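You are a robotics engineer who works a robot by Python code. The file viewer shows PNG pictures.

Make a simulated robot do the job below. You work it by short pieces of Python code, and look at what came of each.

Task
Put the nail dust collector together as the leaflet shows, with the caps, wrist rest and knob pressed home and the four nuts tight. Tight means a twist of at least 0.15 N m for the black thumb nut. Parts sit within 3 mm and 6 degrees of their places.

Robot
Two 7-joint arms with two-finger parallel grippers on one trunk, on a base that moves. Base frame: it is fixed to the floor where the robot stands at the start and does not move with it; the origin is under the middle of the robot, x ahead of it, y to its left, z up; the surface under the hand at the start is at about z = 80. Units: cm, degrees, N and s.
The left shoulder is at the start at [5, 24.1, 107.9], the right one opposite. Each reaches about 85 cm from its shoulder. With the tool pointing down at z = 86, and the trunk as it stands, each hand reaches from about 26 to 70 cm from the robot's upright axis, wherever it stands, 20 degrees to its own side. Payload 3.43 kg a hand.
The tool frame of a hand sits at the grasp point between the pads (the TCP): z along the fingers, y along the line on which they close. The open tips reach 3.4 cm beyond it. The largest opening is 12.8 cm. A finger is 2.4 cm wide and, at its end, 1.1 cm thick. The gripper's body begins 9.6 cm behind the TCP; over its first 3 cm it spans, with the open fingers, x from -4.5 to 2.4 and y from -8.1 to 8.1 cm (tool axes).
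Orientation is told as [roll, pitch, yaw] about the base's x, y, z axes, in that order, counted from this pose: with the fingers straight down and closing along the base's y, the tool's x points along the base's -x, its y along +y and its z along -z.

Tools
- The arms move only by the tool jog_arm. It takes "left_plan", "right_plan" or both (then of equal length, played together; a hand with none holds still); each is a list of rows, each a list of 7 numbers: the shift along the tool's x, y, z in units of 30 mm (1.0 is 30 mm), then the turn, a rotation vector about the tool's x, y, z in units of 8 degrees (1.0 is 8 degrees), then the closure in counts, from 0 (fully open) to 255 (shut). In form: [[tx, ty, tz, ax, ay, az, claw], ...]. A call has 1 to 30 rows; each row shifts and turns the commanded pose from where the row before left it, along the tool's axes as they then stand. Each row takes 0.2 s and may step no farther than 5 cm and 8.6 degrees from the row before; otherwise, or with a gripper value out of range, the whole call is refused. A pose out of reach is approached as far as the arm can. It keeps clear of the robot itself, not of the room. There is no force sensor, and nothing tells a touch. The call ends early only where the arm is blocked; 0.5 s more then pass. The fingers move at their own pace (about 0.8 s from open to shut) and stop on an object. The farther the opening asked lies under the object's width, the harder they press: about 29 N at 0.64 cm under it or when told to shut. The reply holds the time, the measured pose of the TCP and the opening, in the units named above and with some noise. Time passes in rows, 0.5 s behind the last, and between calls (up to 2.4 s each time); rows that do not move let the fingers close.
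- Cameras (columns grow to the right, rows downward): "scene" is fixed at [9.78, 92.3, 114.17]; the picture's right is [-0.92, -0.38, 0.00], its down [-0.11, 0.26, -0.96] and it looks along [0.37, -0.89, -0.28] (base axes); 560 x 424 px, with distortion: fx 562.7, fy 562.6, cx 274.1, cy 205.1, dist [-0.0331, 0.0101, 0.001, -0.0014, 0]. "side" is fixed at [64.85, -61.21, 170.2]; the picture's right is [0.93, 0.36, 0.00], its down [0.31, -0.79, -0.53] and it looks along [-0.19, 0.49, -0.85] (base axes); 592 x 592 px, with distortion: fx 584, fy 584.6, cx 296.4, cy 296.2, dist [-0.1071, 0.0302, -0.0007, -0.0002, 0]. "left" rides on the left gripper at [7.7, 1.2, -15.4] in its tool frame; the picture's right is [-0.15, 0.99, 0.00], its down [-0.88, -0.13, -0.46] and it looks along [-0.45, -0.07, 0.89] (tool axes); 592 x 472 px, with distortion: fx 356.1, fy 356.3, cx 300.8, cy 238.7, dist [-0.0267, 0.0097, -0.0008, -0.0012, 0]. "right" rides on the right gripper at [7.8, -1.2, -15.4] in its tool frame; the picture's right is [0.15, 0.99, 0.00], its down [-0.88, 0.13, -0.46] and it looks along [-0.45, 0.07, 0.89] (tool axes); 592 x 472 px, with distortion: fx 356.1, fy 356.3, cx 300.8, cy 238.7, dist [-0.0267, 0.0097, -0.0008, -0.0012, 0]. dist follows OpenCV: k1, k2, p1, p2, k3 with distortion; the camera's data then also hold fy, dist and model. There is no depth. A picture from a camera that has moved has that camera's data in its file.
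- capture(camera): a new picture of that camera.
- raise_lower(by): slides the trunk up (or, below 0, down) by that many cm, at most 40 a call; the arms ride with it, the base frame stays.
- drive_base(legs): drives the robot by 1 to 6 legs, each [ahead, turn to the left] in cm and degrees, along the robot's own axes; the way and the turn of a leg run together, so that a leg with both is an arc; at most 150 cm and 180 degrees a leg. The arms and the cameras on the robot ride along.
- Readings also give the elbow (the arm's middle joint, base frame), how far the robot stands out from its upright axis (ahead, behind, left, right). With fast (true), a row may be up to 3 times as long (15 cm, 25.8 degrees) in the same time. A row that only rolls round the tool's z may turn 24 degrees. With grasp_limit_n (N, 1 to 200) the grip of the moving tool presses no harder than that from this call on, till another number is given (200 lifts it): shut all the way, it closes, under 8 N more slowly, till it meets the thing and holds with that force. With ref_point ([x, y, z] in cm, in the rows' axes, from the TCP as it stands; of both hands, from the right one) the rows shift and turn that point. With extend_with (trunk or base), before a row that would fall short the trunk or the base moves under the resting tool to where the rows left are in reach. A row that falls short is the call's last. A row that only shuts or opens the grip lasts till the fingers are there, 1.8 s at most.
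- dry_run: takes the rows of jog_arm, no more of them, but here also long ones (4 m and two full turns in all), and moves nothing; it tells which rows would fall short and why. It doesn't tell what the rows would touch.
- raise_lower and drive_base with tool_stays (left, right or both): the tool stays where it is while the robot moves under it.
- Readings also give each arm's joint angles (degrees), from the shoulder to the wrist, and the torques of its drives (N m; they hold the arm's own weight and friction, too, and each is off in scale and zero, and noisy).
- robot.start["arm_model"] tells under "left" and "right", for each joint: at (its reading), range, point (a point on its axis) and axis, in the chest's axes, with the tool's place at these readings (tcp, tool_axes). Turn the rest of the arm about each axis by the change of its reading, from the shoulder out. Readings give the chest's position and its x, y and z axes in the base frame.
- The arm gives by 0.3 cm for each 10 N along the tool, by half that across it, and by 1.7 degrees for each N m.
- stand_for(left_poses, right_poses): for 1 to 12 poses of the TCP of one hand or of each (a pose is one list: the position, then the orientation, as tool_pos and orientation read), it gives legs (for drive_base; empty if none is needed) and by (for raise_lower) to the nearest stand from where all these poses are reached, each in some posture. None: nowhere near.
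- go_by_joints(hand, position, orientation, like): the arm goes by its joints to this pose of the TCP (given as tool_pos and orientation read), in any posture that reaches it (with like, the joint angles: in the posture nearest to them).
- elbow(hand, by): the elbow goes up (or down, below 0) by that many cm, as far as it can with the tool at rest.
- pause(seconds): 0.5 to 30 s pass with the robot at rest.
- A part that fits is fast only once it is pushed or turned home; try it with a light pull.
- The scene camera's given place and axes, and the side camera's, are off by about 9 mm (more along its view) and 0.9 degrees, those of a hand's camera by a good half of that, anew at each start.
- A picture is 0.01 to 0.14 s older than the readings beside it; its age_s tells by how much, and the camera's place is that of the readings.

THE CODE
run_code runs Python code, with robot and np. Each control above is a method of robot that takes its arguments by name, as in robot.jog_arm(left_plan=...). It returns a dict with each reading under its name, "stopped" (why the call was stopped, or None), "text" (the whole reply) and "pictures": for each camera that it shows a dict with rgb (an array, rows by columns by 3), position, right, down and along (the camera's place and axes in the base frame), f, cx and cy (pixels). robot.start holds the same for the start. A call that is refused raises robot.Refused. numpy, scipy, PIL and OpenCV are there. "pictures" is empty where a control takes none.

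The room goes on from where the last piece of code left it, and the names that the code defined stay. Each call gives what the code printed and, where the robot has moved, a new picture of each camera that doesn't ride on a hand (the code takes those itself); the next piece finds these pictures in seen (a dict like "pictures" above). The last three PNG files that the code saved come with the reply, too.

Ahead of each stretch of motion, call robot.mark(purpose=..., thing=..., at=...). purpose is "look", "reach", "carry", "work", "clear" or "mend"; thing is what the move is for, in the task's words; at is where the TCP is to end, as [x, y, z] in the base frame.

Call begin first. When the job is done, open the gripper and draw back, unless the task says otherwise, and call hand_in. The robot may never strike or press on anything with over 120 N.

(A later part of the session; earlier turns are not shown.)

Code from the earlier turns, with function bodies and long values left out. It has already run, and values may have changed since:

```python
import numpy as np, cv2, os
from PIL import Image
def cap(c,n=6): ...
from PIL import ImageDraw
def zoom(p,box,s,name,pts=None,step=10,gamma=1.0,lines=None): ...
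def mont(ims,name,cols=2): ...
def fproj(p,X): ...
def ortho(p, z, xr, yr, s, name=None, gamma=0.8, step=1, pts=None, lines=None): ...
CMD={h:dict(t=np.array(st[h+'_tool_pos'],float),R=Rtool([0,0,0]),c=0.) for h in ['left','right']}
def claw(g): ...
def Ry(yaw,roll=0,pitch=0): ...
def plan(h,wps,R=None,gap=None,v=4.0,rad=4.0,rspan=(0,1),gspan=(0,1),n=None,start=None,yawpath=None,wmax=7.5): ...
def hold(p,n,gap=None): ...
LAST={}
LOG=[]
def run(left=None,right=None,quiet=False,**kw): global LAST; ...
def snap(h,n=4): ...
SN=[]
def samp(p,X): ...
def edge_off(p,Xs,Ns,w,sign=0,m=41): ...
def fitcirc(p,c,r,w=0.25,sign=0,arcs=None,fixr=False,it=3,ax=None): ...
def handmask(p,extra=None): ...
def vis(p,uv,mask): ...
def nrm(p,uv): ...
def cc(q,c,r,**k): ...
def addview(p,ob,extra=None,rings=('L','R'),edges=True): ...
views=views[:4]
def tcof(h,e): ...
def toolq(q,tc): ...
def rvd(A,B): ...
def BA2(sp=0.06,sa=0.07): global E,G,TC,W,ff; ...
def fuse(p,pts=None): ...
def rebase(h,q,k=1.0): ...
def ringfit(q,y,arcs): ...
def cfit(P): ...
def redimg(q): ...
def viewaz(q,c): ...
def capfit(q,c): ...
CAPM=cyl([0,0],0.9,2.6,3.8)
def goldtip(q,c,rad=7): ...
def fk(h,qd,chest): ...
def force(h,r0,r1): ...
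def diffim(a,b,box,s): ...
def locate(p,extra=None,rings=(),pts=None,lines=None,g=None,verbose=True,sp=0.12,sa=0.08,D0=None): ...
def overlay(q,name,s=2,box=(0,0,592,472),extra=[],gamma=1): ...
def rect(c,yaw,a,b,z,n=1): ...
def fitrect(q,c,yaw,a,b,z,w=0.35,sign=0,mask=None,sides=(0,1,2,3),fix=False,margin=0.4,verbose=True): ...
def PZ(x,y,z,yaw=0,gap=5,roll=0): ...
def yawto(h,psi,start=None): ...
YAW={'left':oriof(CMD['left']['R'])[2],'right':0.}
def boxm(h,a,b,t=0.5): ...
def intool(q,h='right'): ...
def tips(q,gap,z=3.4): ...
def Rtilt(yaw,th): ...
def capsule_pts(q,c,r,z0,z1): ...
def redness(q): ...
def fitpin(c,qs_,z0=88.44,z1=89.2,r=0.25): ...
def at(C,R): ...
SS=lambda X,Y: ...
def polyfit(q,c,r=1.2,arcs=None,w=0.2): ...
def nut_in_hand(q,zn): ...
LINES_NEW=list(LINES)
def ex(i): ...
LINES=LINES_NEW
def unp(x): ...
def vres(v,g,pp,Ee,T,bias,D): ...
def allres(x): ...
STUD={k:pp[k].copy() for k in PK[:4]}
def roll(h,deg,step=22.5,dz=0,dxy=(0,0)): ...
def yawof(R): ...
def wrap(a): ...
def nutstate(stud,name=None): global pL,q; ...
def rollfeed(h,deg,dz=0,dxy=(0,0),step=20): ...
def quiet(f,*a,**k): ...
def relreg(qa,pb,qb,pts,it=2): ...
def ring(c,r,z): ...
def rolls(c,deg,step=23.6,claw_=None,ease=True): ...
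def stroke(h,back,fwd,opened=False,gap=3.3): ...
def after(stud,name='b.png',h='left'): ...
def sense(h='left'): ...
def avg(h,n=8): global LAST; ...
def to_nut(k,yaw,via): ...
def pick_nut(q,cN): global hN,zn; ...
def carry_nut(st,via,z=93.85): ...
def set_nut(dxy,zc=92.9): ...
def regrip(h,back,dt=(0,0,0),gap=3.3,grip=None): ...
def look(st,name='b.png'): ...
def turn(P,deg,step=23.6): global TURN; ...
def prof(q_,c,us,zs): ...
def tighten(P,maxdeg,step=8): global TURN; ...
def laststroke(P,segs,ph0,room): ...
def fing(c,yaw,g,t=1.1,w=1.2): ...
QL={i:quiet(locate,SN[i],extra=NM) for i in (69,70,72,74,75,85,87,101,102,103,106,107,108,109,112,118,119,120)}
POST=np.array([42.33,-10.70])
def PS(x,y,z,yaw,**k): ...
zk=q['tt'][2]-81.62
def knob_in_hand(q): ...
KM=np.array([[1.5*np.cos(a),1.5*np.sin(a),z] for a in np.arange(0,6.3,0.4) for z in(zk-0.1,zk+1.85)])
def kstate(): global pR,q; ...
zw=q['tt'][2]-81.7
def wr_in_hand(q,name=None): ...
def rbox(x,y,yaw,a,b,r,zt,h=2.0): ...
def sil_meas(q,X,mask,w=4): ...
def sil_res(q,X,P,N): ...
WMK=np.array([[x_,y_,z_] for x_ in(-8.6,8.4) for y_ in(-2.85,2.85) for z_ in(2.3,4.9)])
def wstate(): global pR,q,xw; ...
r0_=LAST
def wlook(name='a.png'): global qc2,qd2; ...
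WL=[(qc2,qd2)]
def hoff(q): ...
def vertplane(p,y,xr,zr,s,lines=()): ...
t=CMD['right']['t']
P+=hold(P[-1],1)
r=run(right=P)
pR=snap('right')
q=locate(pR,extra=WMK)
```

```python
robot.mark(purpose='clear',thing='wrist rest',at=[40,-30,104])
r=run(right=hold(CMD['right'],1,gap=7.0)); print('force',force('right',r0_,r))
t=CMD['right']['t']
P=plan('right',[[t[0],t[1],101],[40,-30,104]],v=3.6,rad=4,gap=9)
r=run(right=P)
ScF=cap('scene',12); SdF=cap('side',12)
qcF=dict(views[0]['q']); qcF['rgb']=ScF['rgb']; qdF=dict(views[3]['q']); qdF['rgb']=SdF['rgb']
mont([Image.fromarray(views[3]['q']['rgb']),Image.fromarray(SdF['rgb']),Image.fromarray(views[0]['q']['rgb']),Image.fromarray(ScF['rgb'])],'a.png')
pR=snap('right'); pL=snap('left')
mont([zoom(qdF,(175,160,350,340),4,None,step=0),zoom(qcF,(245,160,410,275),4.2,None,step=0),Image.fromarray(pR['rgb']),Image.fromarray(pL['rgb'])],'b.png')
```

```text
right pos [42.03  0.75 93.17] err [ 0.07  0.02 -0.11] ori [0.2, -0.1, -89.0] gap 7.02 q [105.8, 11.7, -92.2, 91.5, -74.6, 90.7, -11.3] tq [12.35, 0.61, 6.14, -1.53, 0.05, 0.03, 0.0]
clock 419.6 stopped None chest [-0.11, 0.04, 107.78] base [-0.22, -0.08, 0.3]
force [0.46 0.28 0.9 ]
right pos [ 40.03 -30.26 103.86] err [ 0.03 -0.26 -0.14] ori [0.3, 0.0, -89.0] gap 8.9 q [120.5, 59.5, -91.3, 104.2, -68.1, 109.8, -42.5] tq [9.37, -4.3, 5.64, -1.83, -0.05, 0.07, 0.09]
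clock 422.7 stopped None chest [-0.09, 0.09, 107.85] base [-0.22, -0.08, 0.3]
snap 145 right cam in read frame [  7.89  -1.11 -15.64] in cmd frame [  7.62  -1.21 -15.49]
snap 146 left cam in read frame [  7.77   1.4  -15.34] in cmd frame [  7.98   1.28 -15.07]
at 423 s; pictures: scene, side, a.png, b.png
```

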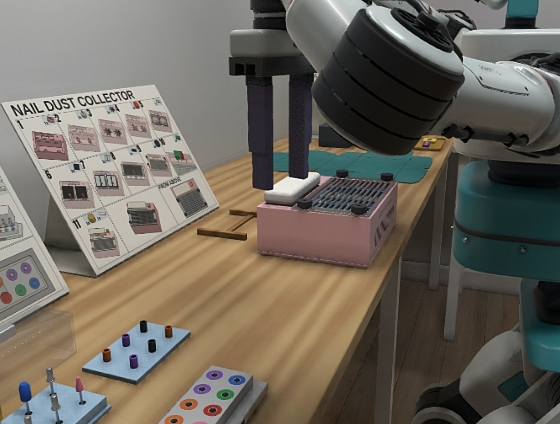

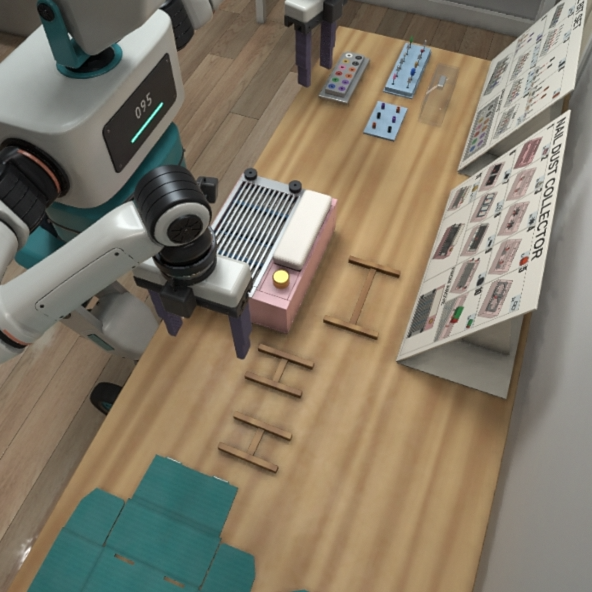

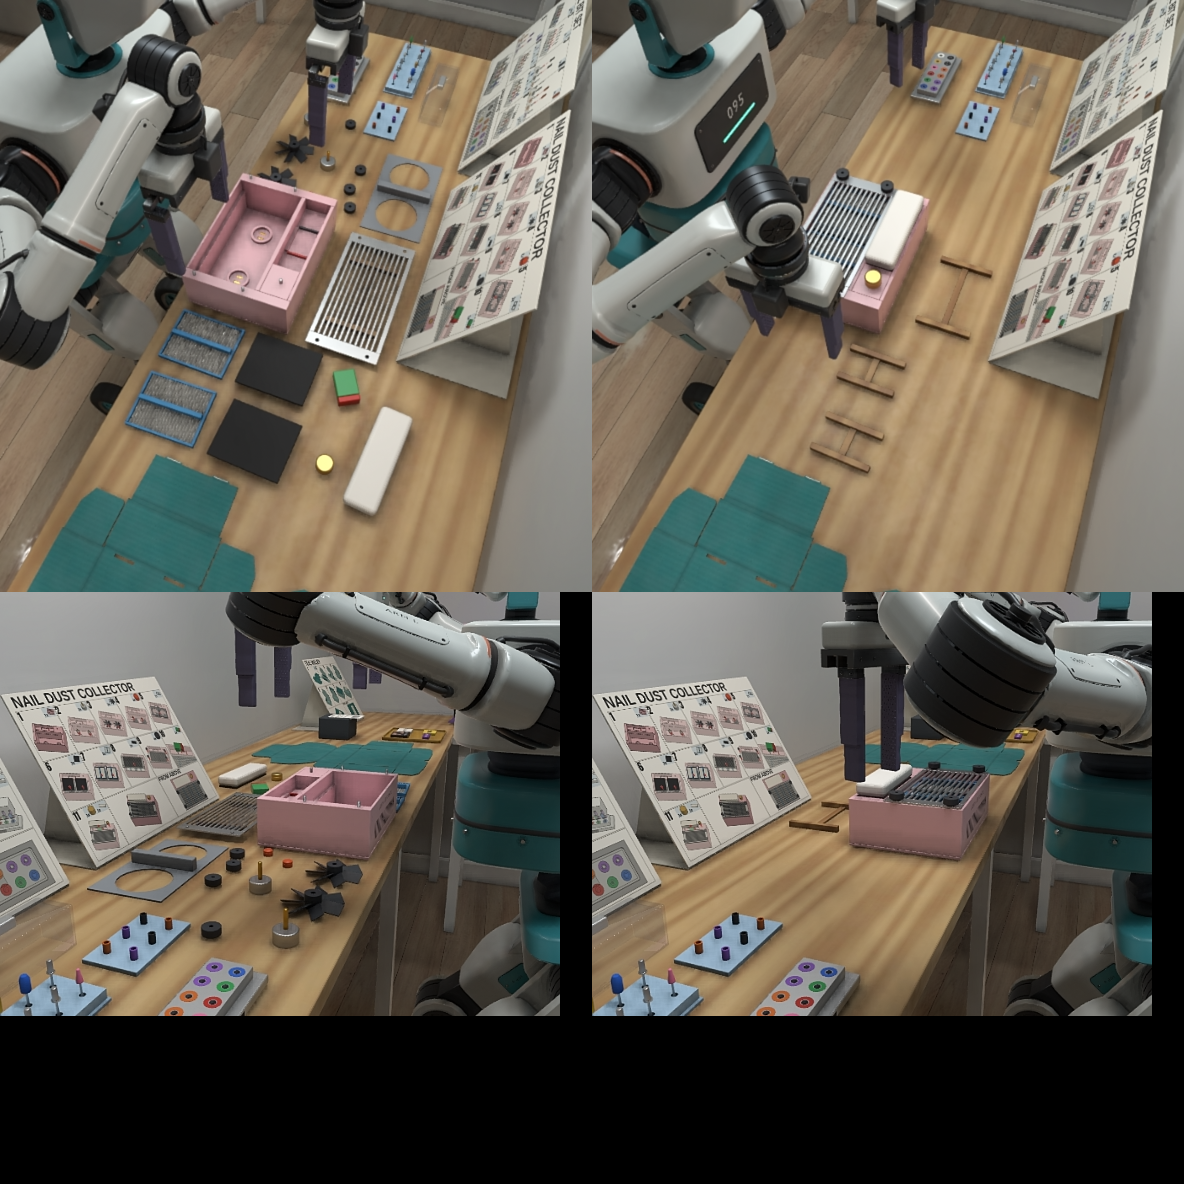

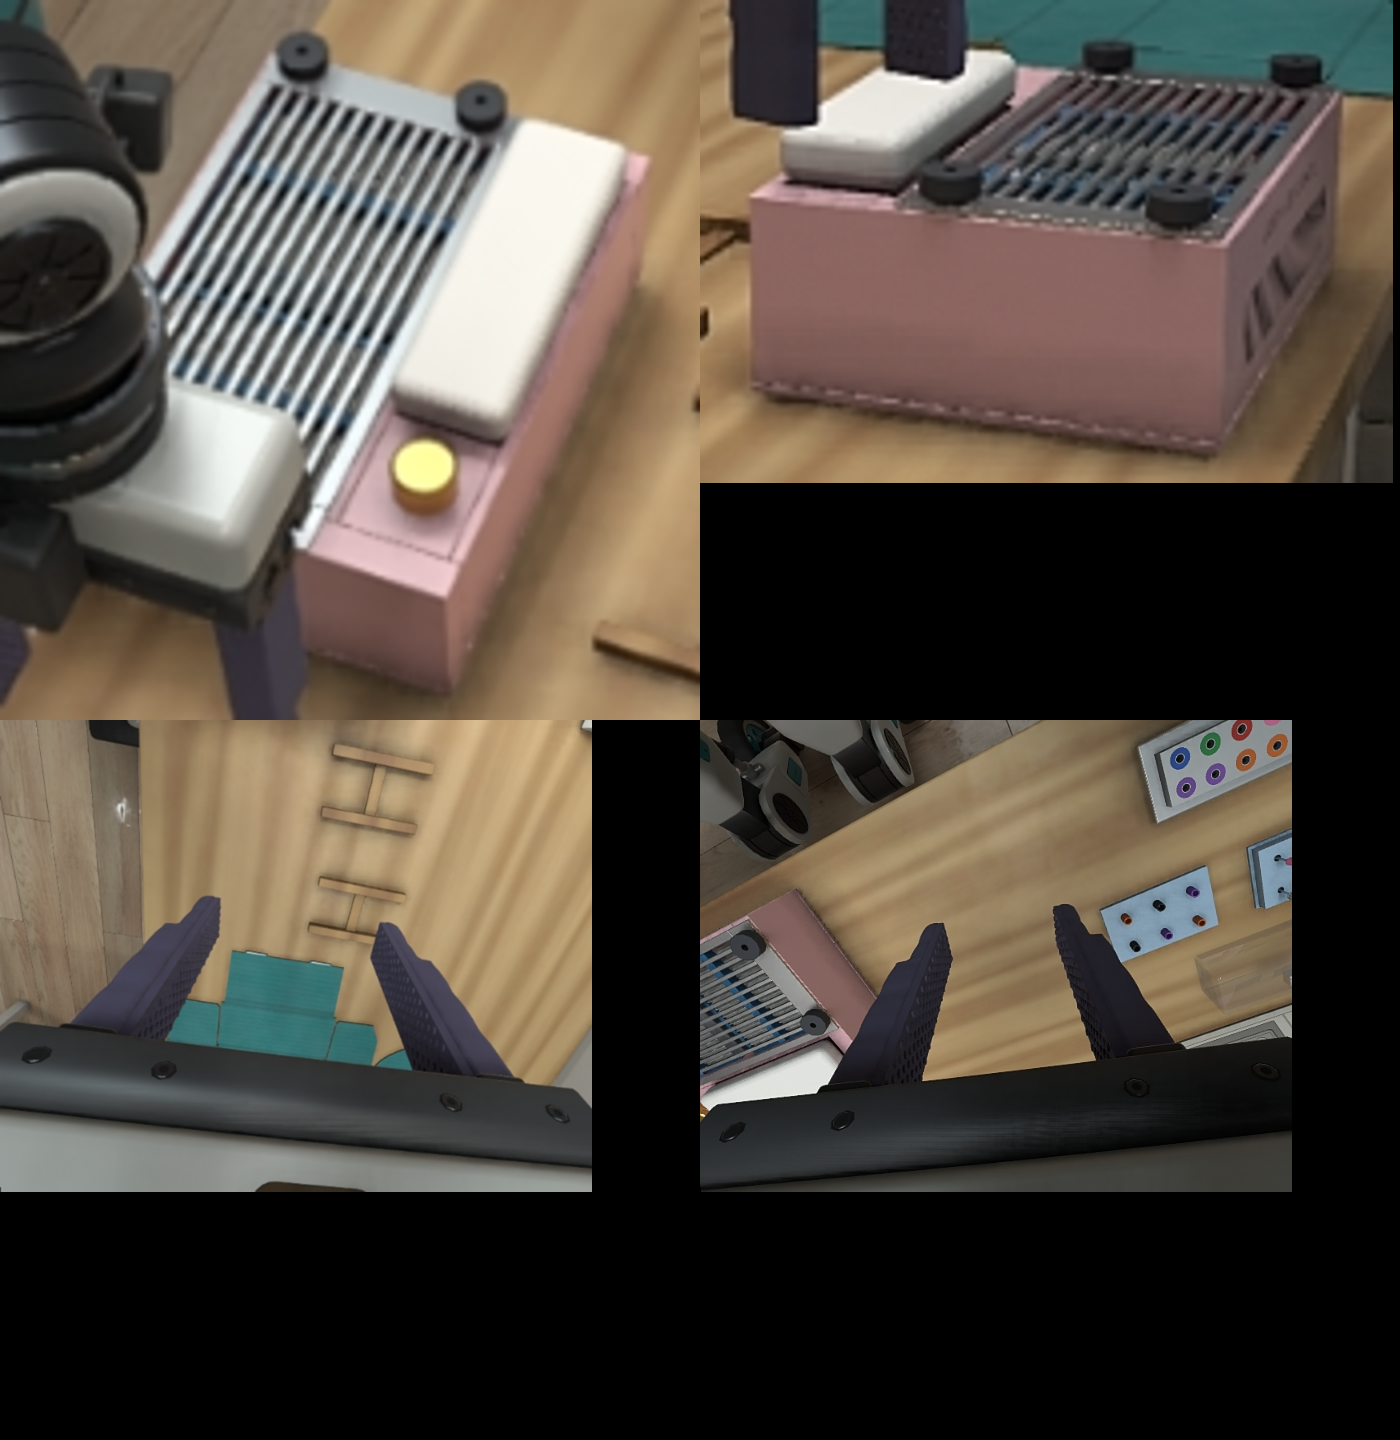

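```python
L=[[(39.5,88.2),(39.5,88.43),(44.56,88.43),(44.56,88.2)]]
mont([vertplane(a,8.4,(38,46),(87.8,91),130,L) for a in (WL[1][0],WL[-1][0],qcF)],'a.png',cols=1)
zs=np.arange(88.0,91.0,0.02); xs=np.arange(40.3,42.3,0.1)
def vp(a): 
    X=np.array([[[x,8.4,z] for x in xs] for z in zs]); return samp(a,X).mean((1,2))
from scipy.ndimage import shift as _sh
ref=vp(WL[-1][0]); k=(zs>88.75)&(zs<90.7)
for n,a in (('on detent',WL[1][0]),('pressed',WL[2][0]),('pulled',WL[3][0]),('final',qcF)):
    v=vp(a); best=min(((np.std(np.interp(zs[k]+d,zs,v)-np.polyval(np.polyfit(ref[k],np.interp(zs[k]+d,zs,v),1),ref[k])),d) for d in np.arange(-0.3,0.3,0.01)))
    print(n,'height vs pulled %.2f'%best[1])
for n,a in (('before wrist rest',WL[0][1]),('final',qdF)): print(n,'knob top',fitcirc(a,[*POST,90.3],1.23,sign=-1,w=0.35)[:2])
mont([zoom(b,(258,235,328,292),9,None) for b in (WL[1][1],WL[-1][1],qdF)],'b.png',cols=2)
```

```text
on detent height vs pulled 0.18
pressed height vs pulled -0.01
pulled height vs pulled 0.00
final height vs pulled 0.12
before wrist rest knob top (array([ 42.38, -10.61,  90.3 ]), np.float64(1.2274694897797291))
final knob top (array([ 42.39, -10.6 ,  90.3 ]), np.float64(1.2333177352518165))
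at 423 s; pictures: a.png, b.png
```

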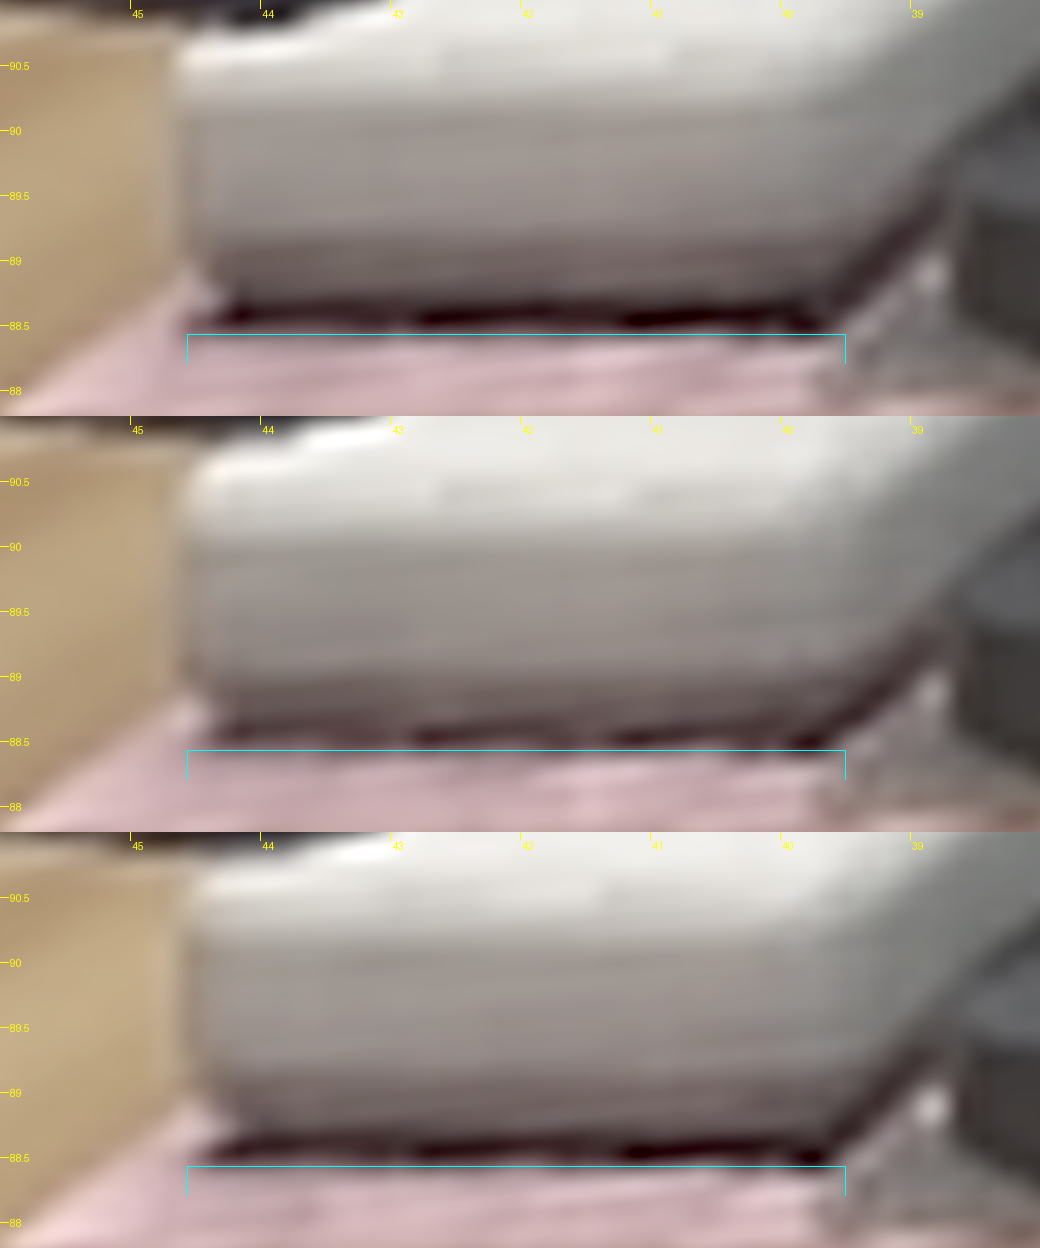

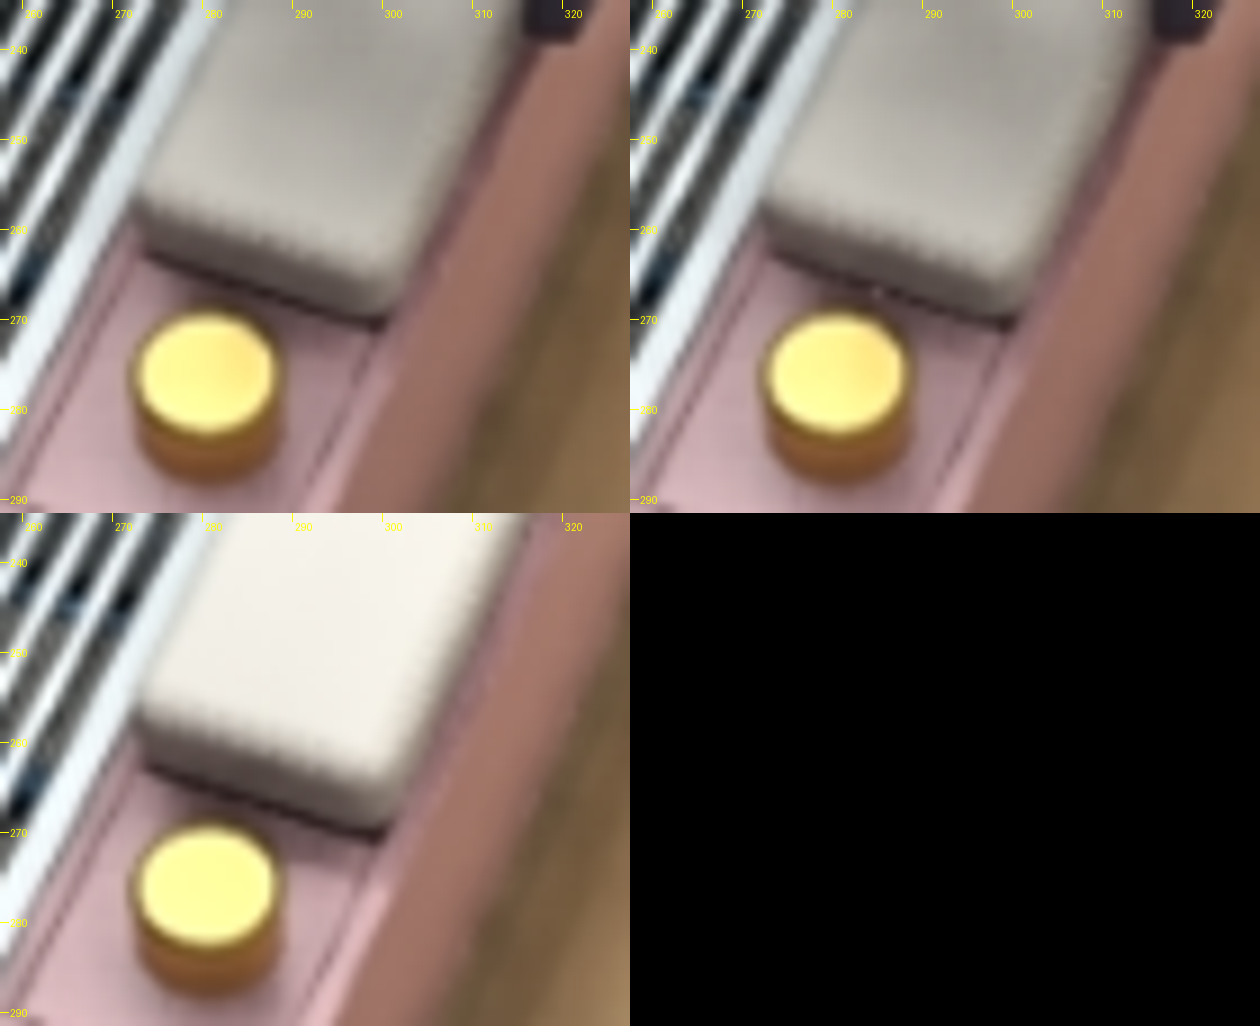

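```python
for i in (132,133,134,135,136,137,138):
    qq=quiet(locate,SN[i],extra=KM); QL[i]=qq
    zt=qq['tt'][2]-zk if i<134 else 90.3
    a=fitcirc(qq,[*POST,zt],1.22,sign=-1,w=0.25,arcs=[(-100-65,-100+65),(80-65,80+65)])
    b=fitcirc(qq,[*POST,zt-1.75],1.4,w=0.25,arcs=[(80-45,80+45)],fixr=True)
    # reference edges close to the knob
    xs=np.arange(40.6,43.8,0.2); X=np.c_[xs,0*xs-7.55,0*xs+88.43]; e1=np.median(edge_off(qq,X,np.tile([0,1,0],(len(X),1)),0.25,sign=-1)[0])
    xs=np.arange(41.2,43.0,0.2); X=np.c_[xs,0*xs-15.27,0*xs+88.43]; e2=np.median(edge_off(qq,X,np.tile([0,1,0],(len(X),1)),0.25)[0])
    print(i,'tool',qq['tt'],'zt %.2f'%zt,'top',np.round(a[0][:2],3).tolist(),'r %.3f'%a[1],'bottom',np.round(b[0][:2],3).tolist(),'edges %.3f %.3f'%(e1,e2))
mont([ortho(QL[i],88.43,(39.5,45.5),(-15.8,-7),70,None) for i in (134,136,137,138)],'a.png')
```

```text
132 tool [ 42.34 -10.82  94.12] zt 91.73 top [42.354, -10.74] r 1.225 bottom [42.333, -10.837] edges 0.005 -0.008
133 tool [ 42.31 -10.73  93.2 ] zt 90.81 top [42.332, -10.649] r 1.224 bottom [42.333, -10.726] edges 0.013 -0.004
134 tool [ 42.31 -10.73  92.56] zt 90.30 top [42.351, -10.645] r 1.229 bottom [42.338, -10.716] edges 0.002 0.006
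135 tool [ 42.33 -10.76  92.97] zt 90.30 top [42.35, -10.873] r 1.257 bottom [42.353, -10.895] edges 0.007 -0.002
136 tool [ 42.32 -10.71  92.08] zt 90.30 top [42.354, -10.639] r 1.226 bottom [42.337, -10.722] edges 0.007 0.003
137 tool [ 42.32 -10.7   92.11] zt 90.30 top [42.345, -10.644] r 1.228 bottom [42.334, -10.722] edges 0.008 -0.011
138 tool [ 42.33 -10.69  92.48] zt 90.30 top [42.346, -10.7] r 1.238 bottom [42.356, -10.753] edges 0.007 -0.013
at 423 s; pictures: a.png
```

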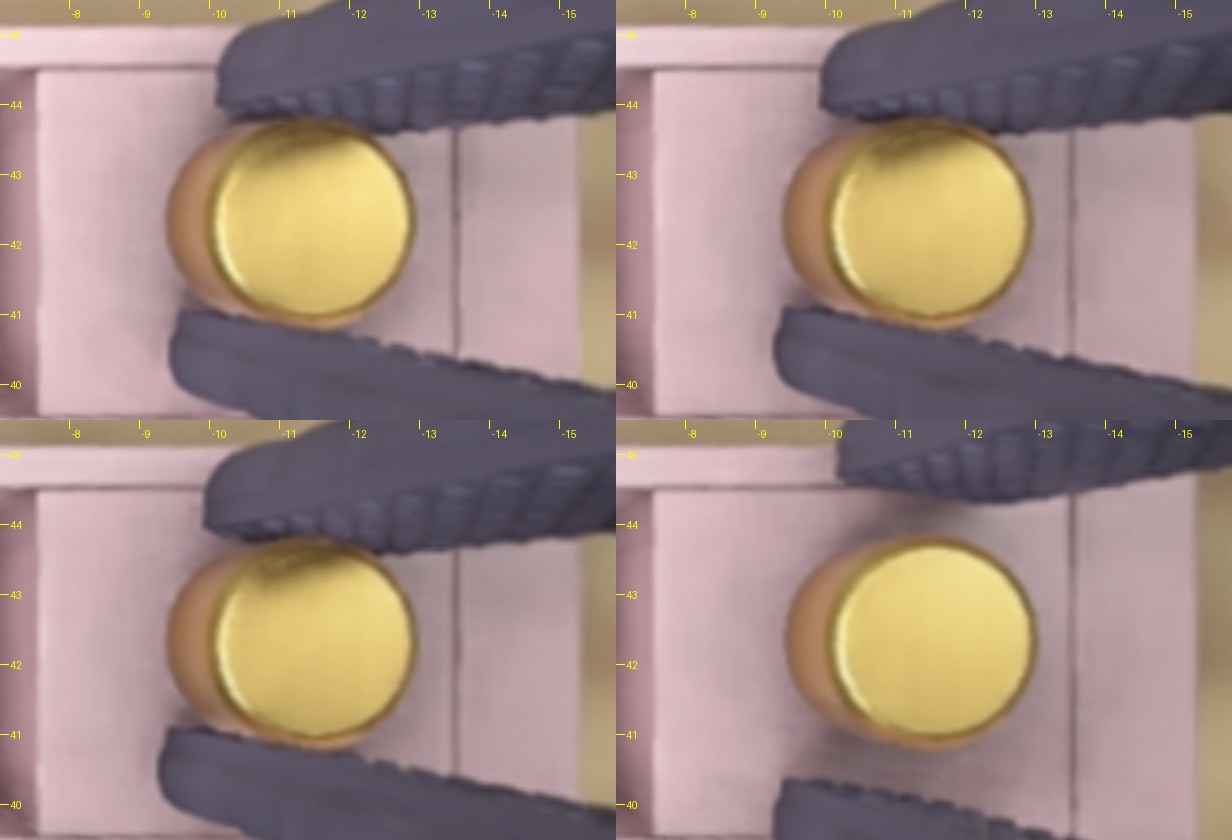

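```python
prev=None
for n,(r_,c_) in enumerate(LOG):
    if r_['clock']>100: break
    s=''
    for h in('left','right'):
        if prev is None or np.abs(prev[h]['t']-c_[h]['t']).max()>1e-6 or prev[h]['c']!=c_[h]['c']:
            s+=' | %s cmd %s c%d read %s errz %.2f gap %.2f'%(h[0],np.round(c_[h]['t'],2).tolist(),c_[h]['c'],r_[h+'_tool_pos'],r_[h+'_tool_pos'][2]-c_[h]['t'][2],r_[h+'_finger_gap'])
    print(n,r_['clock'],s); prev=c_
for i,p in enumerate(SN[:48]): print(i,p['cam'],np.round(p['cmd']['t'],2).tolist(),p['rt'].tolist(),round(yawof(p['rR'])),p['gap'])
```

```text
0 2.3  | l cmd [37.97, 25.92, 89.5] c151 read [37.84, 25.8, 89.54] errz 0.04 gap 5.20 | r cmd [36.0, -36.0, 106.0] c0 read [35.92, -36.05, 106.04] errz 0.04 gap 12.81
1 4.0  | l cmd [38.04, 26.14, 84.21] c255 read [37.99, 26.12, 84.16] errz -0.05 gap 3.07
2 7.9  | l cmd [32.6, -7.95, 87.0] c255 read [32.52, -7.89, 87.06] errz 0.06 gap 3.07
3 9.2  | l cmd [32.58, -8.06, 84.85] c255 read [32.62, -8.09, 84.95] errz 0.10 gap 3.07
4 9.9  | l cmd [32.58, -8.06, 84.85] c159 read [32.61, -8.28, 84.82] errz -0.03 gap 4.83
5 14.2  | l cmd [29.85, 37.85, 88.6] c159 read [29.91, 37.78, 88.58] errz -0.02 gap 4.83
6 16.0  | l cmd [29.83, 37.92, 84.2] c255 read [29.65, 37.89, 84.24] errz 0.04 gap 3.10
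7 19.8  | l cmd [32.6, 3.01, 86.6] c255 read [32.47, 3.07, 86.38] errz -0.22 gap 3.10
8 21.1  | l cmd [32.57, 2.96, 85.0] c255 read [32.44, 2.86, 85.07] errz 0.07 gap 3.10
9 21.9  | l cmd [32.57, 2.96, 84.88] c171 read [32.47, 2.93, 84.85] errz -0.03 gap 4.17
10 24.5  | l cmd [29.65, 17.5, 87.5] c179 read [29.77, 17.52, 87.52] errz 0.02 gap 3.86
11 26.2  | l cmd [29.54, 17.55, 84.42] c255 read [29.31, 17.41, 84.47] errz 0.05 gap 2.28
12 29.8  | l cmd [32.56, -8.04, 90.4] c255 read [32.53, -7.98, 90.38] errz -0.02 gap 2.28
13 30.7  | l cmd [32.34, -8.15, 89.8] c255 read [32.44, -8.04, 89.82] errz 0.02 gap 2.28
14 31.9  | l cmd [32.32, -8.16, 89.0] c255 read [32.27, -8.29, 89.04] errz 0.04 gap 2.28
15 33.1  | l cmd [32.32, -8.16, 86.95] c255 read [32.27, -8.27, 87.15] errz 0.20 gap 2.28
16 33.9  | l cmd [32.32, -8.16, 86.95] c179 read [32.34, -8.19, 86.99] errz 0.04 gap 3.74
17 37.5  | l cmd [29.65, 27.95, 86.5] c179 read [29.46, 28.04, 86.41] errz -0.09 gap 3.82
18 39.1  | l cmd [29.73, 27.88, 84.48] c255 read [29.5, 27.9, 84.55] errz 0.07 gap 2.29
19 42.8  | l cmd [32.65, 2.89, 90.05] c255 read [32.55, 2.82, 89.99] errz -0.06 gap 2.29
20 44.1  | l cmd [32.74, 2.96, 89.05] c255 read [32.74, 2.81, 89.04] errz -0.01 gap 2.29
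21 45.3  | l cmd [32.74, 2.96, 87.0] c255 read [32.79, 2.98, 87.13] errz 0.13 gap 2.29
22 46.1  | l cmd [32.74, 2.96, 87.0] c187 read [32.82, 3.02, 87.06] errz 0.06 gap 3.45
23 48.6  | l cmd [37.5, 16.36, 85.6] c195 read [37.44, 16.38, 85.46] errz -0.14 gap 3.11
24 50.2  | l cmd [37.45, 16.36, 83.5] c255 read [37.47, 16.37, 83.39] errz -0.11 gap 1.48
25 53.5  | l cmd [32.59, -8.14, 89.3] c255 read [32.59, -8.0, 89.25] errz -0.05 gap 1.48
26 55.2  | l cmd [32.63, -8.21, 88.0] c255 read [32.59, -8.13, 88.03] errz 0.03 gap 1.48
27 56.2  | l cmd [32.63, -8.21, 87.2] c255 read [32.6, -8.14, 87.99] errz 0.79 gap 1.48
28 57.4  | l cmd [32.63, -8.21, 88.4] c255 read [32.55, -8.17, 88.3] errz -0.10 gap 1.48
29 58.3  | l cmd [32.63, -8.21, 87.92] c195 read [32.63, -8.41, 88.17] errz 0.25 gap 2.95
30 63.7  | l cmd [41.98, 13.1, 85.8] c195 read [41.97, 13.04, 85.65] errz -0.15 gap 2.96
31 65.4  | l cmd [41.94, 13.22, 83.6] c255 read [42.0, 13.18, 83.49] errz -0.11 gap 1.50
32 70.6  | l cmd [32.62, 2.95, 89.3] c255 read [32.65, 2.89, 89.14] errz -0.16 gap 1.50
33 72.2  | l cmd [32.66, 2.98, 88.05] c255 read [32.7, 2.93, 88.11] errz 0.06 gap 1.50
34 73.2  | l cmd [32.66, 2.98, 87.25] c255 read [32.64, 2.9, 87.9] errz 0.65 gap 1.51
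35 74.3  | l cmd [32.66, 2.98, 88.43] c255 read [32.65, 3.06, 88.36] errz -0.07 gap 1.50
36 75.2  | l cmd [32.66, 2.98, 87.99] c195 read [32.72, 2.95, 87.98] errz -0.01 gap 2.99
37 78.4  | l cmd [55.33, 23.67, 87.0] c195 read [55.41, 23.62, 86.64] errz -0.36 gap 3.02
38 80.1  | l cmd [55.24, 23.59, 84.08] c255 read [55.22, 23.57, 83.89] errz -0.19 gap 1.43
39 84.3  | l cmd [32.48, -2.54, 93.1] c255 read [32.33, -2.56, 93.07] errz -0.03 gap 1.43
40 85.5  | l cmd [32.54, -2.61, 92.0] c255 read [32.58, -2.56, 91.85] errz -0.15 gap 1.43
41 87.0  | l cmd [32.54, -2.61, 89.4] c255 read [32.7, -2.43, 89.67] errz 0.27 gap 1.43
42 87.8  | l cmd [32.54, -2.61, 89.55] c195 read [32.54, -2.62, 89.49] errz -0.06 gap 3.03
43 92.3  | l cmd [45.1, 26.7, 90.0] c179 read [45.11, 26.7, 89.95] errz -0.05 gap 3.81 | r cmd [46.9, -22.14, 86.6] c39 read [46.97, -22.25, 86.54] errz -0.06 gap 10.81
44 94.4  | r cmd [46.88, -22.16, 84.3] c255 read [46.8, -22.28, 84.25] errz -0.05 gap 9.82
45 98.2  | r cmd [32.94, 3.14, 92.4] c255 read [32.89, 3.05, 92.51] errz 0.11 gap 9.84
46 99.2  | r cmd [32.96, 3.24, 91.48] c255 read [32.89, 3.07, 91.83] errz 0.35 gap 9.84
0 left [37.97, 25.92, 89.5] [37.84, 25.8, 89.54] 0 5.2
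1 right [36.0, -36.0, 106.0] [35.92, -36.05, 106.04] 0 12.81
2 left [38.04, 26.14, 84.21] [37.99, 26.12, 84.16] 0 3.07
3 left [32.6, -7.95, 87.0] [32.52, -7.89, 87.06] 0 3.07
4 left [32.58, -8.06, 84.85] [32.62, -8.09, 84.95] 0 3.07
5 left [29.85, 37.85, 88.6] [29.91, 37.78, 88.58] 0 4.83
6 left [29.83, 37.92, 84.2] [29.65, 37.89, 84.24] 0 3.1
7 left [32.6, 3.01, 86.6] [32.47, 3.07, 86.38] 0 3.1
8 left [32.57, 2.96, 85.0] [32.44, 2.86, 85.07] 0 3.1
9 left [29.65, 17.5, 87.5] [29.77, 17.52, 87.52] 0 3.86
10 left [29.54, 17.55, 84.42] [29.31, 17.41, 84.47] 0 2.28
11 left [32.56, -8.04, 90.4] [32.53, -7.98, 90.38] 0 2.28
12 left [32.34, -8.15, 89.8] [32.44, -8.04, 89.82] 0 2.28
13 left [32.32, -8.16, 89.0] [32.27, -8.29, 89.04] 0 2.28
14 left [32.32, -8.16, 86.95] [32.27, -8.27, 87.15] 0 2.28
15 left [29.65, 27.95, 86.5] [29.46, 28.04, 86.41] 0 3.82
16 left [29.73, 27.88, 84.48] [29.5, 27.9, 84.55] 0 2.29
17 left [32.65, 2.89, 90.05] [32.55, 2.82, 89.99] 0 2.29
18 left [32.74, 2.96, 89.05] [32.74, 2.81, 89.04] 0 2.29
19 left [32.74, 2.96, 87.0] [32.79, 2.98, 87.13] 0 2.29
20 left [37.5, 16.36, 85.6] [37.44, 16.38, 85.46] 0 3.11
21 left [37.45, 16.36, 83.5] [37.47, 16.37, 83.39] 0 1.48
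22 left [32.59, -8.14, 89.3] [32.59, -8.0, 89.25] 0 1.48
23 left [32.63, -8.21, 88.0] [32.59, -8.13, 88.03] 0 1.48
24 left [32.63, -8.21, 87.2] [32.6, -8.14, 87.99] 0 1.48
25 left [32.63, -8.21, 88.4] [32.55, -8.17, 88.3] 0 1.48
26 left [41.98, 13.1, 85.8] [41.97, 13.04, 85.65] 90 2.96
27 left [41.94, 13.22, 83.6] [42.0, 13.18, 83.49] 90 1.5
28 left [32.62, 2.95, 89.3] [32.65, 2.89, 89.14] 0 1.5
29 left [32.66, 2.98, 88.05] [32.7, 2.93, 88.11] 0 1.5
30 left [32.66, 2.98, 87.25] [32.64, 2.9, 87.9] 0 1.51
31 left [32.66, 2.98, 88.43] [32.65, 3.06, 88.36] 0 1.5
32 left [55.33, 23.67, 87.0] [55.41, 23.62, 86.64] 1 3.02
33 left [55.24, 23.59, 84.08] [55.22, 23.57, 83.89] 1 1.43
34 left [32.48, -2.54, 93.1] [32.33, -2.56, 93.07] 0 1.43
35 left [32.54, -2.61, 92.0] [32.58, -2.56, 91.85] 0 1.43
36 left [32.54, -2.61, 89.4] [32.7, -2.43, 89.67] 0 1.43
37 right [46.9, -22.14, 86.6] [46.97, -22.25, 86.54] 0 10.81
38 left [45.1, 26.7, 90.0] [45.11, 26.7, 89.95] -120 3.81
39 right [46.88, -22.16, 84.3] [46.8, -22.28, 84.25] 0 9.82
40 right [32.94, 3.14, 92.4] [32.89, 3.05, 92.51] 0 9.84
41 right [32.96, 3.24, 91.48] [32.89, 3.07, 91.83] 0 9.84
42 right [32.96, 3.24, 91.78] [32.77, 3.0, 91.96] 0 10.92
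43 right [47.6, -34.95, 86.3] [47.51, -35.24, 86.23] -2 10.92
44 right [47.68, -34.91, 84.53] [47.68, -34.92, 84.32] -2 9.85
45 right [32.64, -7.94, 92.8] [32.63, -8.17, 92.84] 0 9.83
46 right [32.57, -7.97, 92.08] [32.74, -8.05, 92.08] 0 9.83
47 right [32.57, -7.97, 92.08] [32.58, -8.1, 92.11] 0 10.95
at 423 s; pictures: none, as the robot has not moved
```

```python
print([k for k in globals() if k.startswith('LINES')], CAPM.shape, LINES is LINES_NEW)
print(LINES_NEW)
ims=[]
for i in (23,24,25,29,30,31):
    im=zoom(SN[i],(210,130,390,290),2.5,None,gamma=0.7,step=20); ImageDraw.Draw(im).text((200,380),str(i),fill=(255,0,0)); ims.append(im)
mont(ims,'a.png',cols=3)
mont([Image.fromarray(SN[i]['rgb']) for i in (28,30,34,36)],'b.png')
```

```text
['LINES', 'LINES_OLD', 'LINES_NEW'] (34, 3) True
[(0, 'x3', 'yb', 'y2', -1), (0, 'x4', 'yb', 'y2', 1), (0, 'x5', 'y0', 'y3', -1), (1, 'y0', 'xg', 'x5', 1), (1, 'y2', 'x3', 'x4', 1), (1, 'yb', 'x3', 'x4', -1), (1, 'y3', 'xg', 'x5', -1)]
at 423 s; pictures: a.png, b.png
```

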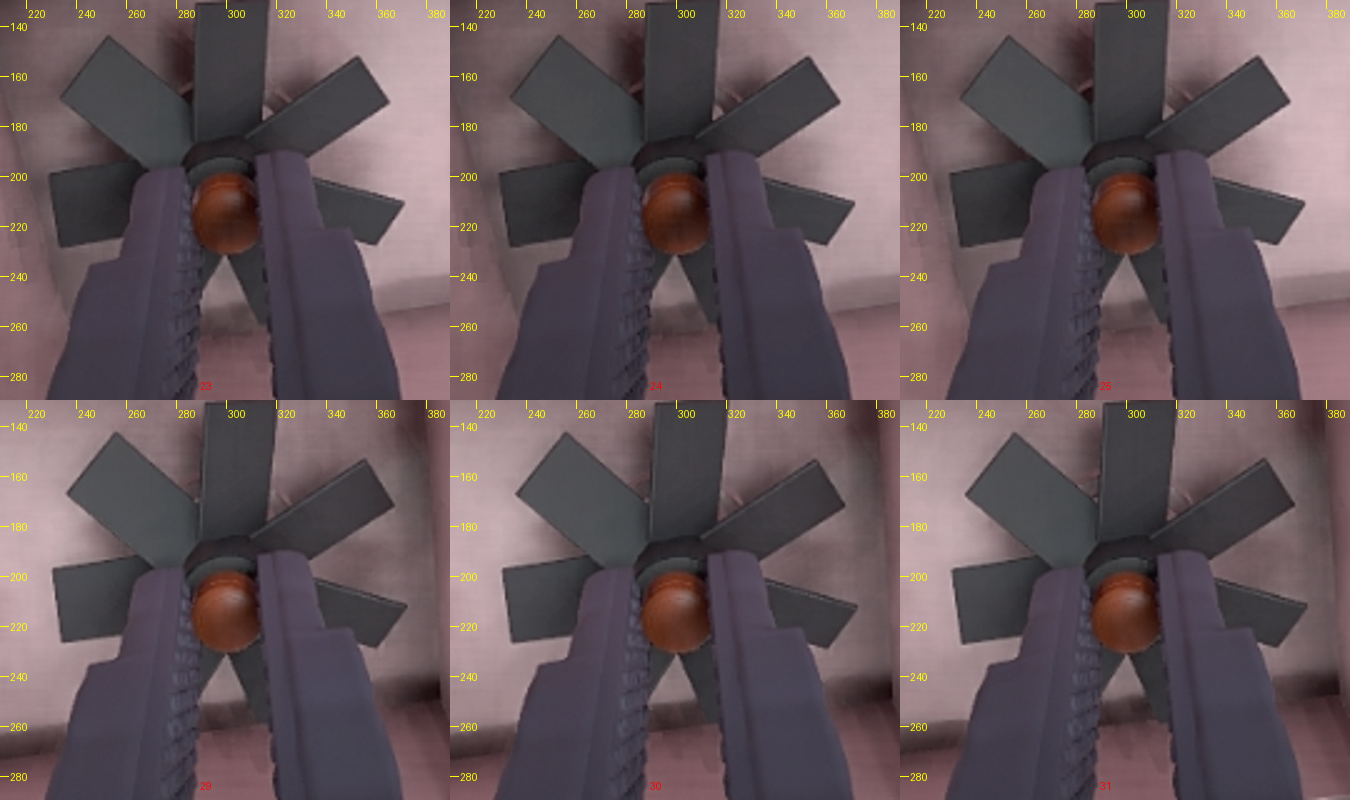

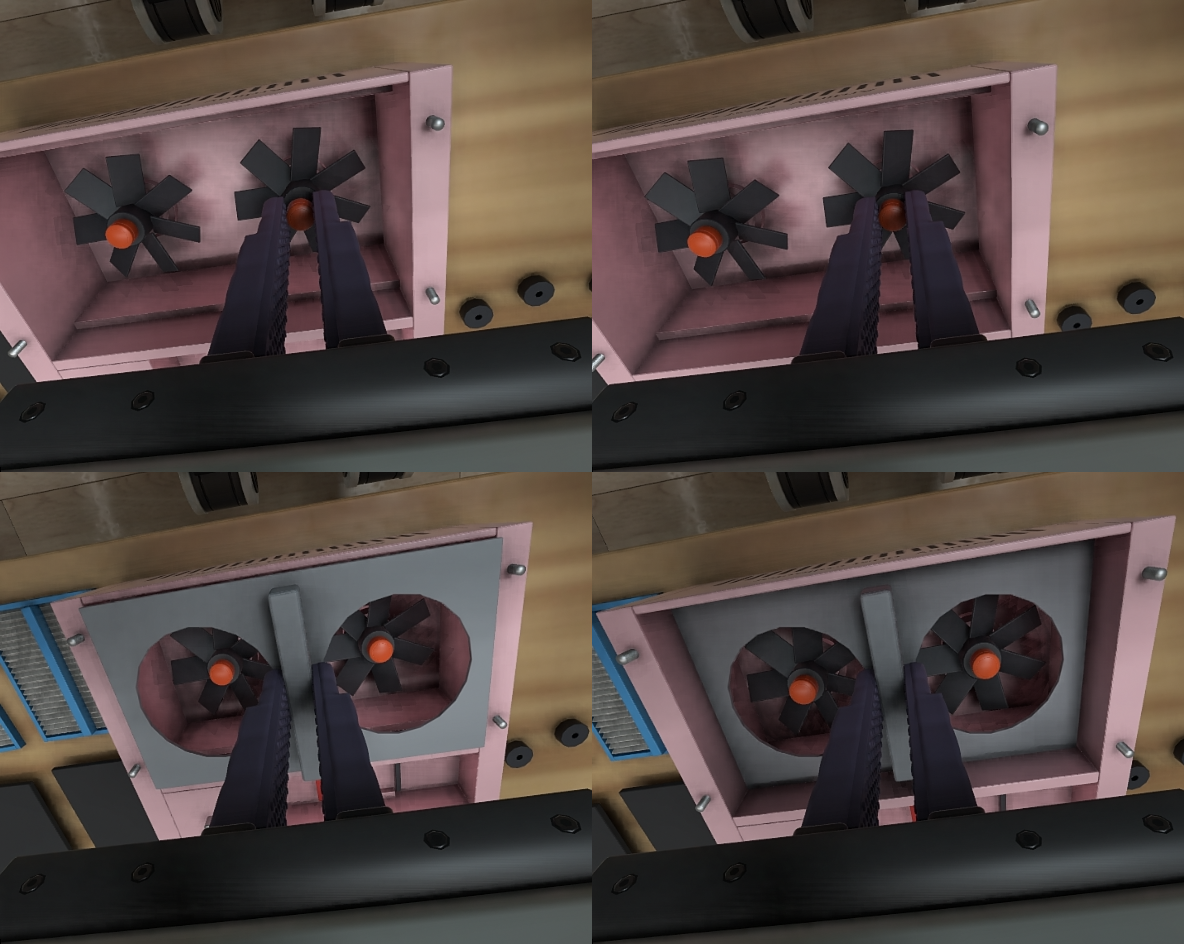

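```python
robot.mark(purpose='mend',thing='gold knob (rose 1 mm on release: check it again)',at=[*POST,92.7])
tgk=POST+np.array([-0.02,0.1])
P=plan('right',[[*tgk,99],[*tgk,92.78]],R=Ry(-90),gap=4.0,v=3.4,rad=4,gspan=(0,0.7))
print(np.round([p['t'] for p in P],1).tolist())
r=run(right=P); YAW['right']=-90
def kmeas(tag=''):
    global pR,q
    pR=quiet(snap,'right'); L_=[l for l in LINES_NEW if l[1] in('x5','y0')]
    q=quiet(locate,pR,extra=KM,lines=L_)
    a=fitcirc(q,[*POST,90.3],1.23,sign=-1,w=0.25,arcs=[(-90-65,-90+65),(90-65,90+65)])
    xs=np.arange(41.2,43.0,0.1); X=np.c_[xs,0*xs-15.27,0*xs+88.43]; e2=np.median(edge_off(q,X,np.tile([0,1,0],(len(X),1)),0.25)[0])
    print('#',len(SN)-1,tag,'tool',q['tt'],'n',len(q['eds']),'top',np.round(a[0][:2],3).tolist(),'r %.3f'%a[1],'y0 edge %.3f'%e2,'-> above pressed %.2f'%((-10.643-(a[0][1]-e2))/0.44),'read',LAST['right_tool_pos'])
    return q
kmeas('open'); overlay(q,'n1.png',s=1.5)
```

```text
[[40.1, -29.4, 103.8], [40.3, -27.4, 103.3], [40.7, -24.3, 102.5], [41.1, -21.1, 101.7], [41.4, -17.8, 100.9], [41.8, -14.6, 100.0], [42.2, -11.7, 98.4], [42.3, -10.6, 95.5], [42.3, -10.6, 93.5], [42.3, -10.6, 92.8]]
right pos [ 42.45 -10.87  92.66] err [ 0.14 -0.27 -0.12] ori [0.2, 0.0, -90.1] gap 4.0 q [108.2, 31.7, -96.7, 104.7, -74.4, 89.0, -18.1] tq [11.56, -0.73, 6.34, -1.21, -0.01, -0.08, 0.11]
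clock 425.1 stopped None chest [-0.08, 0.04, 107.88] base [-0.22, -0.08, 0.3]
# 147 open tool [ 42.39 -10.84  92.65] n 0 top [42.364, -10.687] r 1.230 y0 edge 0.027 -> above pressed 0.16 read [42.45, -10.87, 92.66]
at 425 s; pictures: scene, side, n1.png
```

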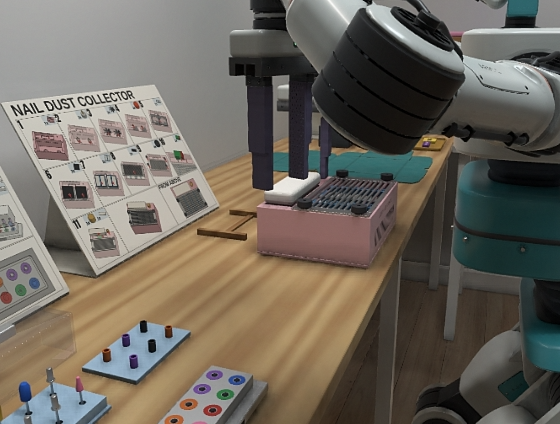

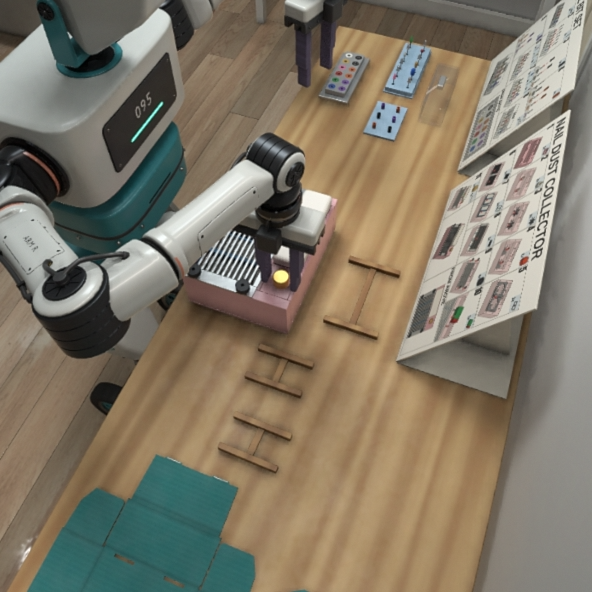

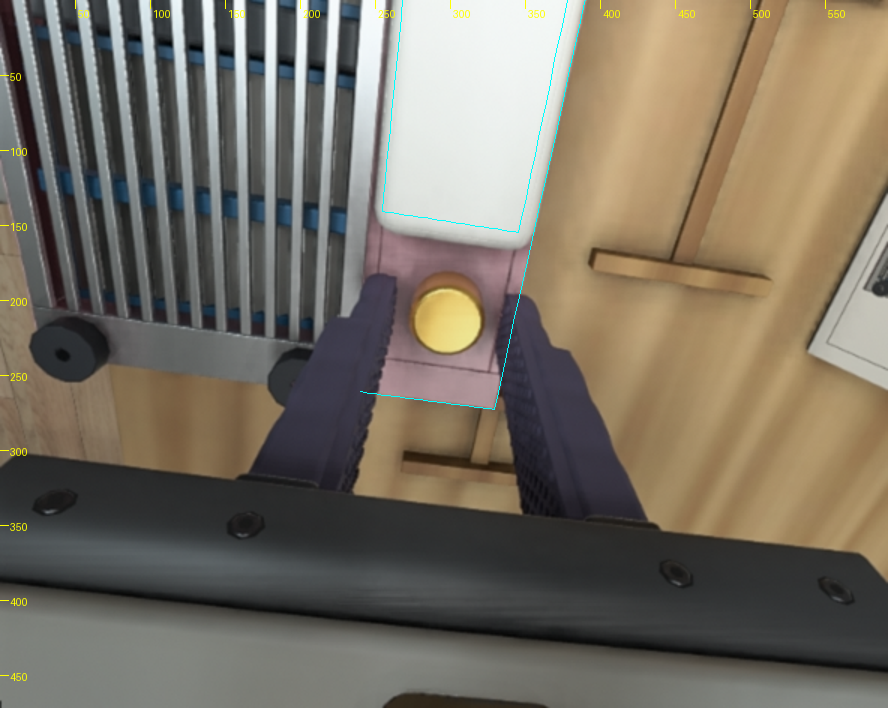

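```python
c=dict(CMD['right']); c['t']=c['t']+np.array([-0.04,0.12,0]); c['c']=claw(3.4); c2=dict(c,c=255.0)
r=run(right=[c,c2]); rg=r; kmeas('gripped')
t=CMD['right']['t']
r=run(right=plan('right',[[t[0],t[1],t[2]+0.24]],n=2)+[dict(CMD['right'],t=t+np.array([0,0,0.24]))]); print('force',force('right',rg,r)); kmeas('pulled')
```

```text
right pos [ 42.29 -10.73  92.78] err [ 0.02 -0.25  0.  ] ori [0.2, 0.0, -90.0] gap 2.71 q [108.2, 31.6, -96.7, 104.7, -74.4, 89.0, -17.9] tq [11.92, -0.43, 6.07, -1.67, 0.02, -0.02, 0.02]
clock 426.0 stopped None chest [-0.08, 0.04, 107.88] base [-0.22, -0.08, 0.3]
# 148 gripped tool [ 42.33 -10.73  92.75] n 0 top [42.35, -10.726] r 1.236 y0 edge -0.041 -> above pressed 0.10 read [42.29, -10.73, 92.78]
right pos [ 42.3  -10.73  92.93] err [ 0.03 -0.25 -0.09] ori [0.2, -0.1, -90.1] gap 2.71 q [108.4, 31.5, -96.5, 104.6, -74.3, 89.2, -17.8] tq [12.5, -1.29, 6.46, -1.56, 0.26, -0.29, 0.04]
clock 426.7 stopped None chest [-0.07, 0.03, 107.88] base [-0.22, -0.08, 0.3]
force [ 0.61 -1.42 -0.93]
# 149 pulled tool [ 42.29 -10.62  92.93] n 0 top [42.319, -10.7] r 1.250 y0 edge 0.051 -> above pressed 0.25 read [42.3, -10.73, 92.93]
at 427 s; pictures: scene, side
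```

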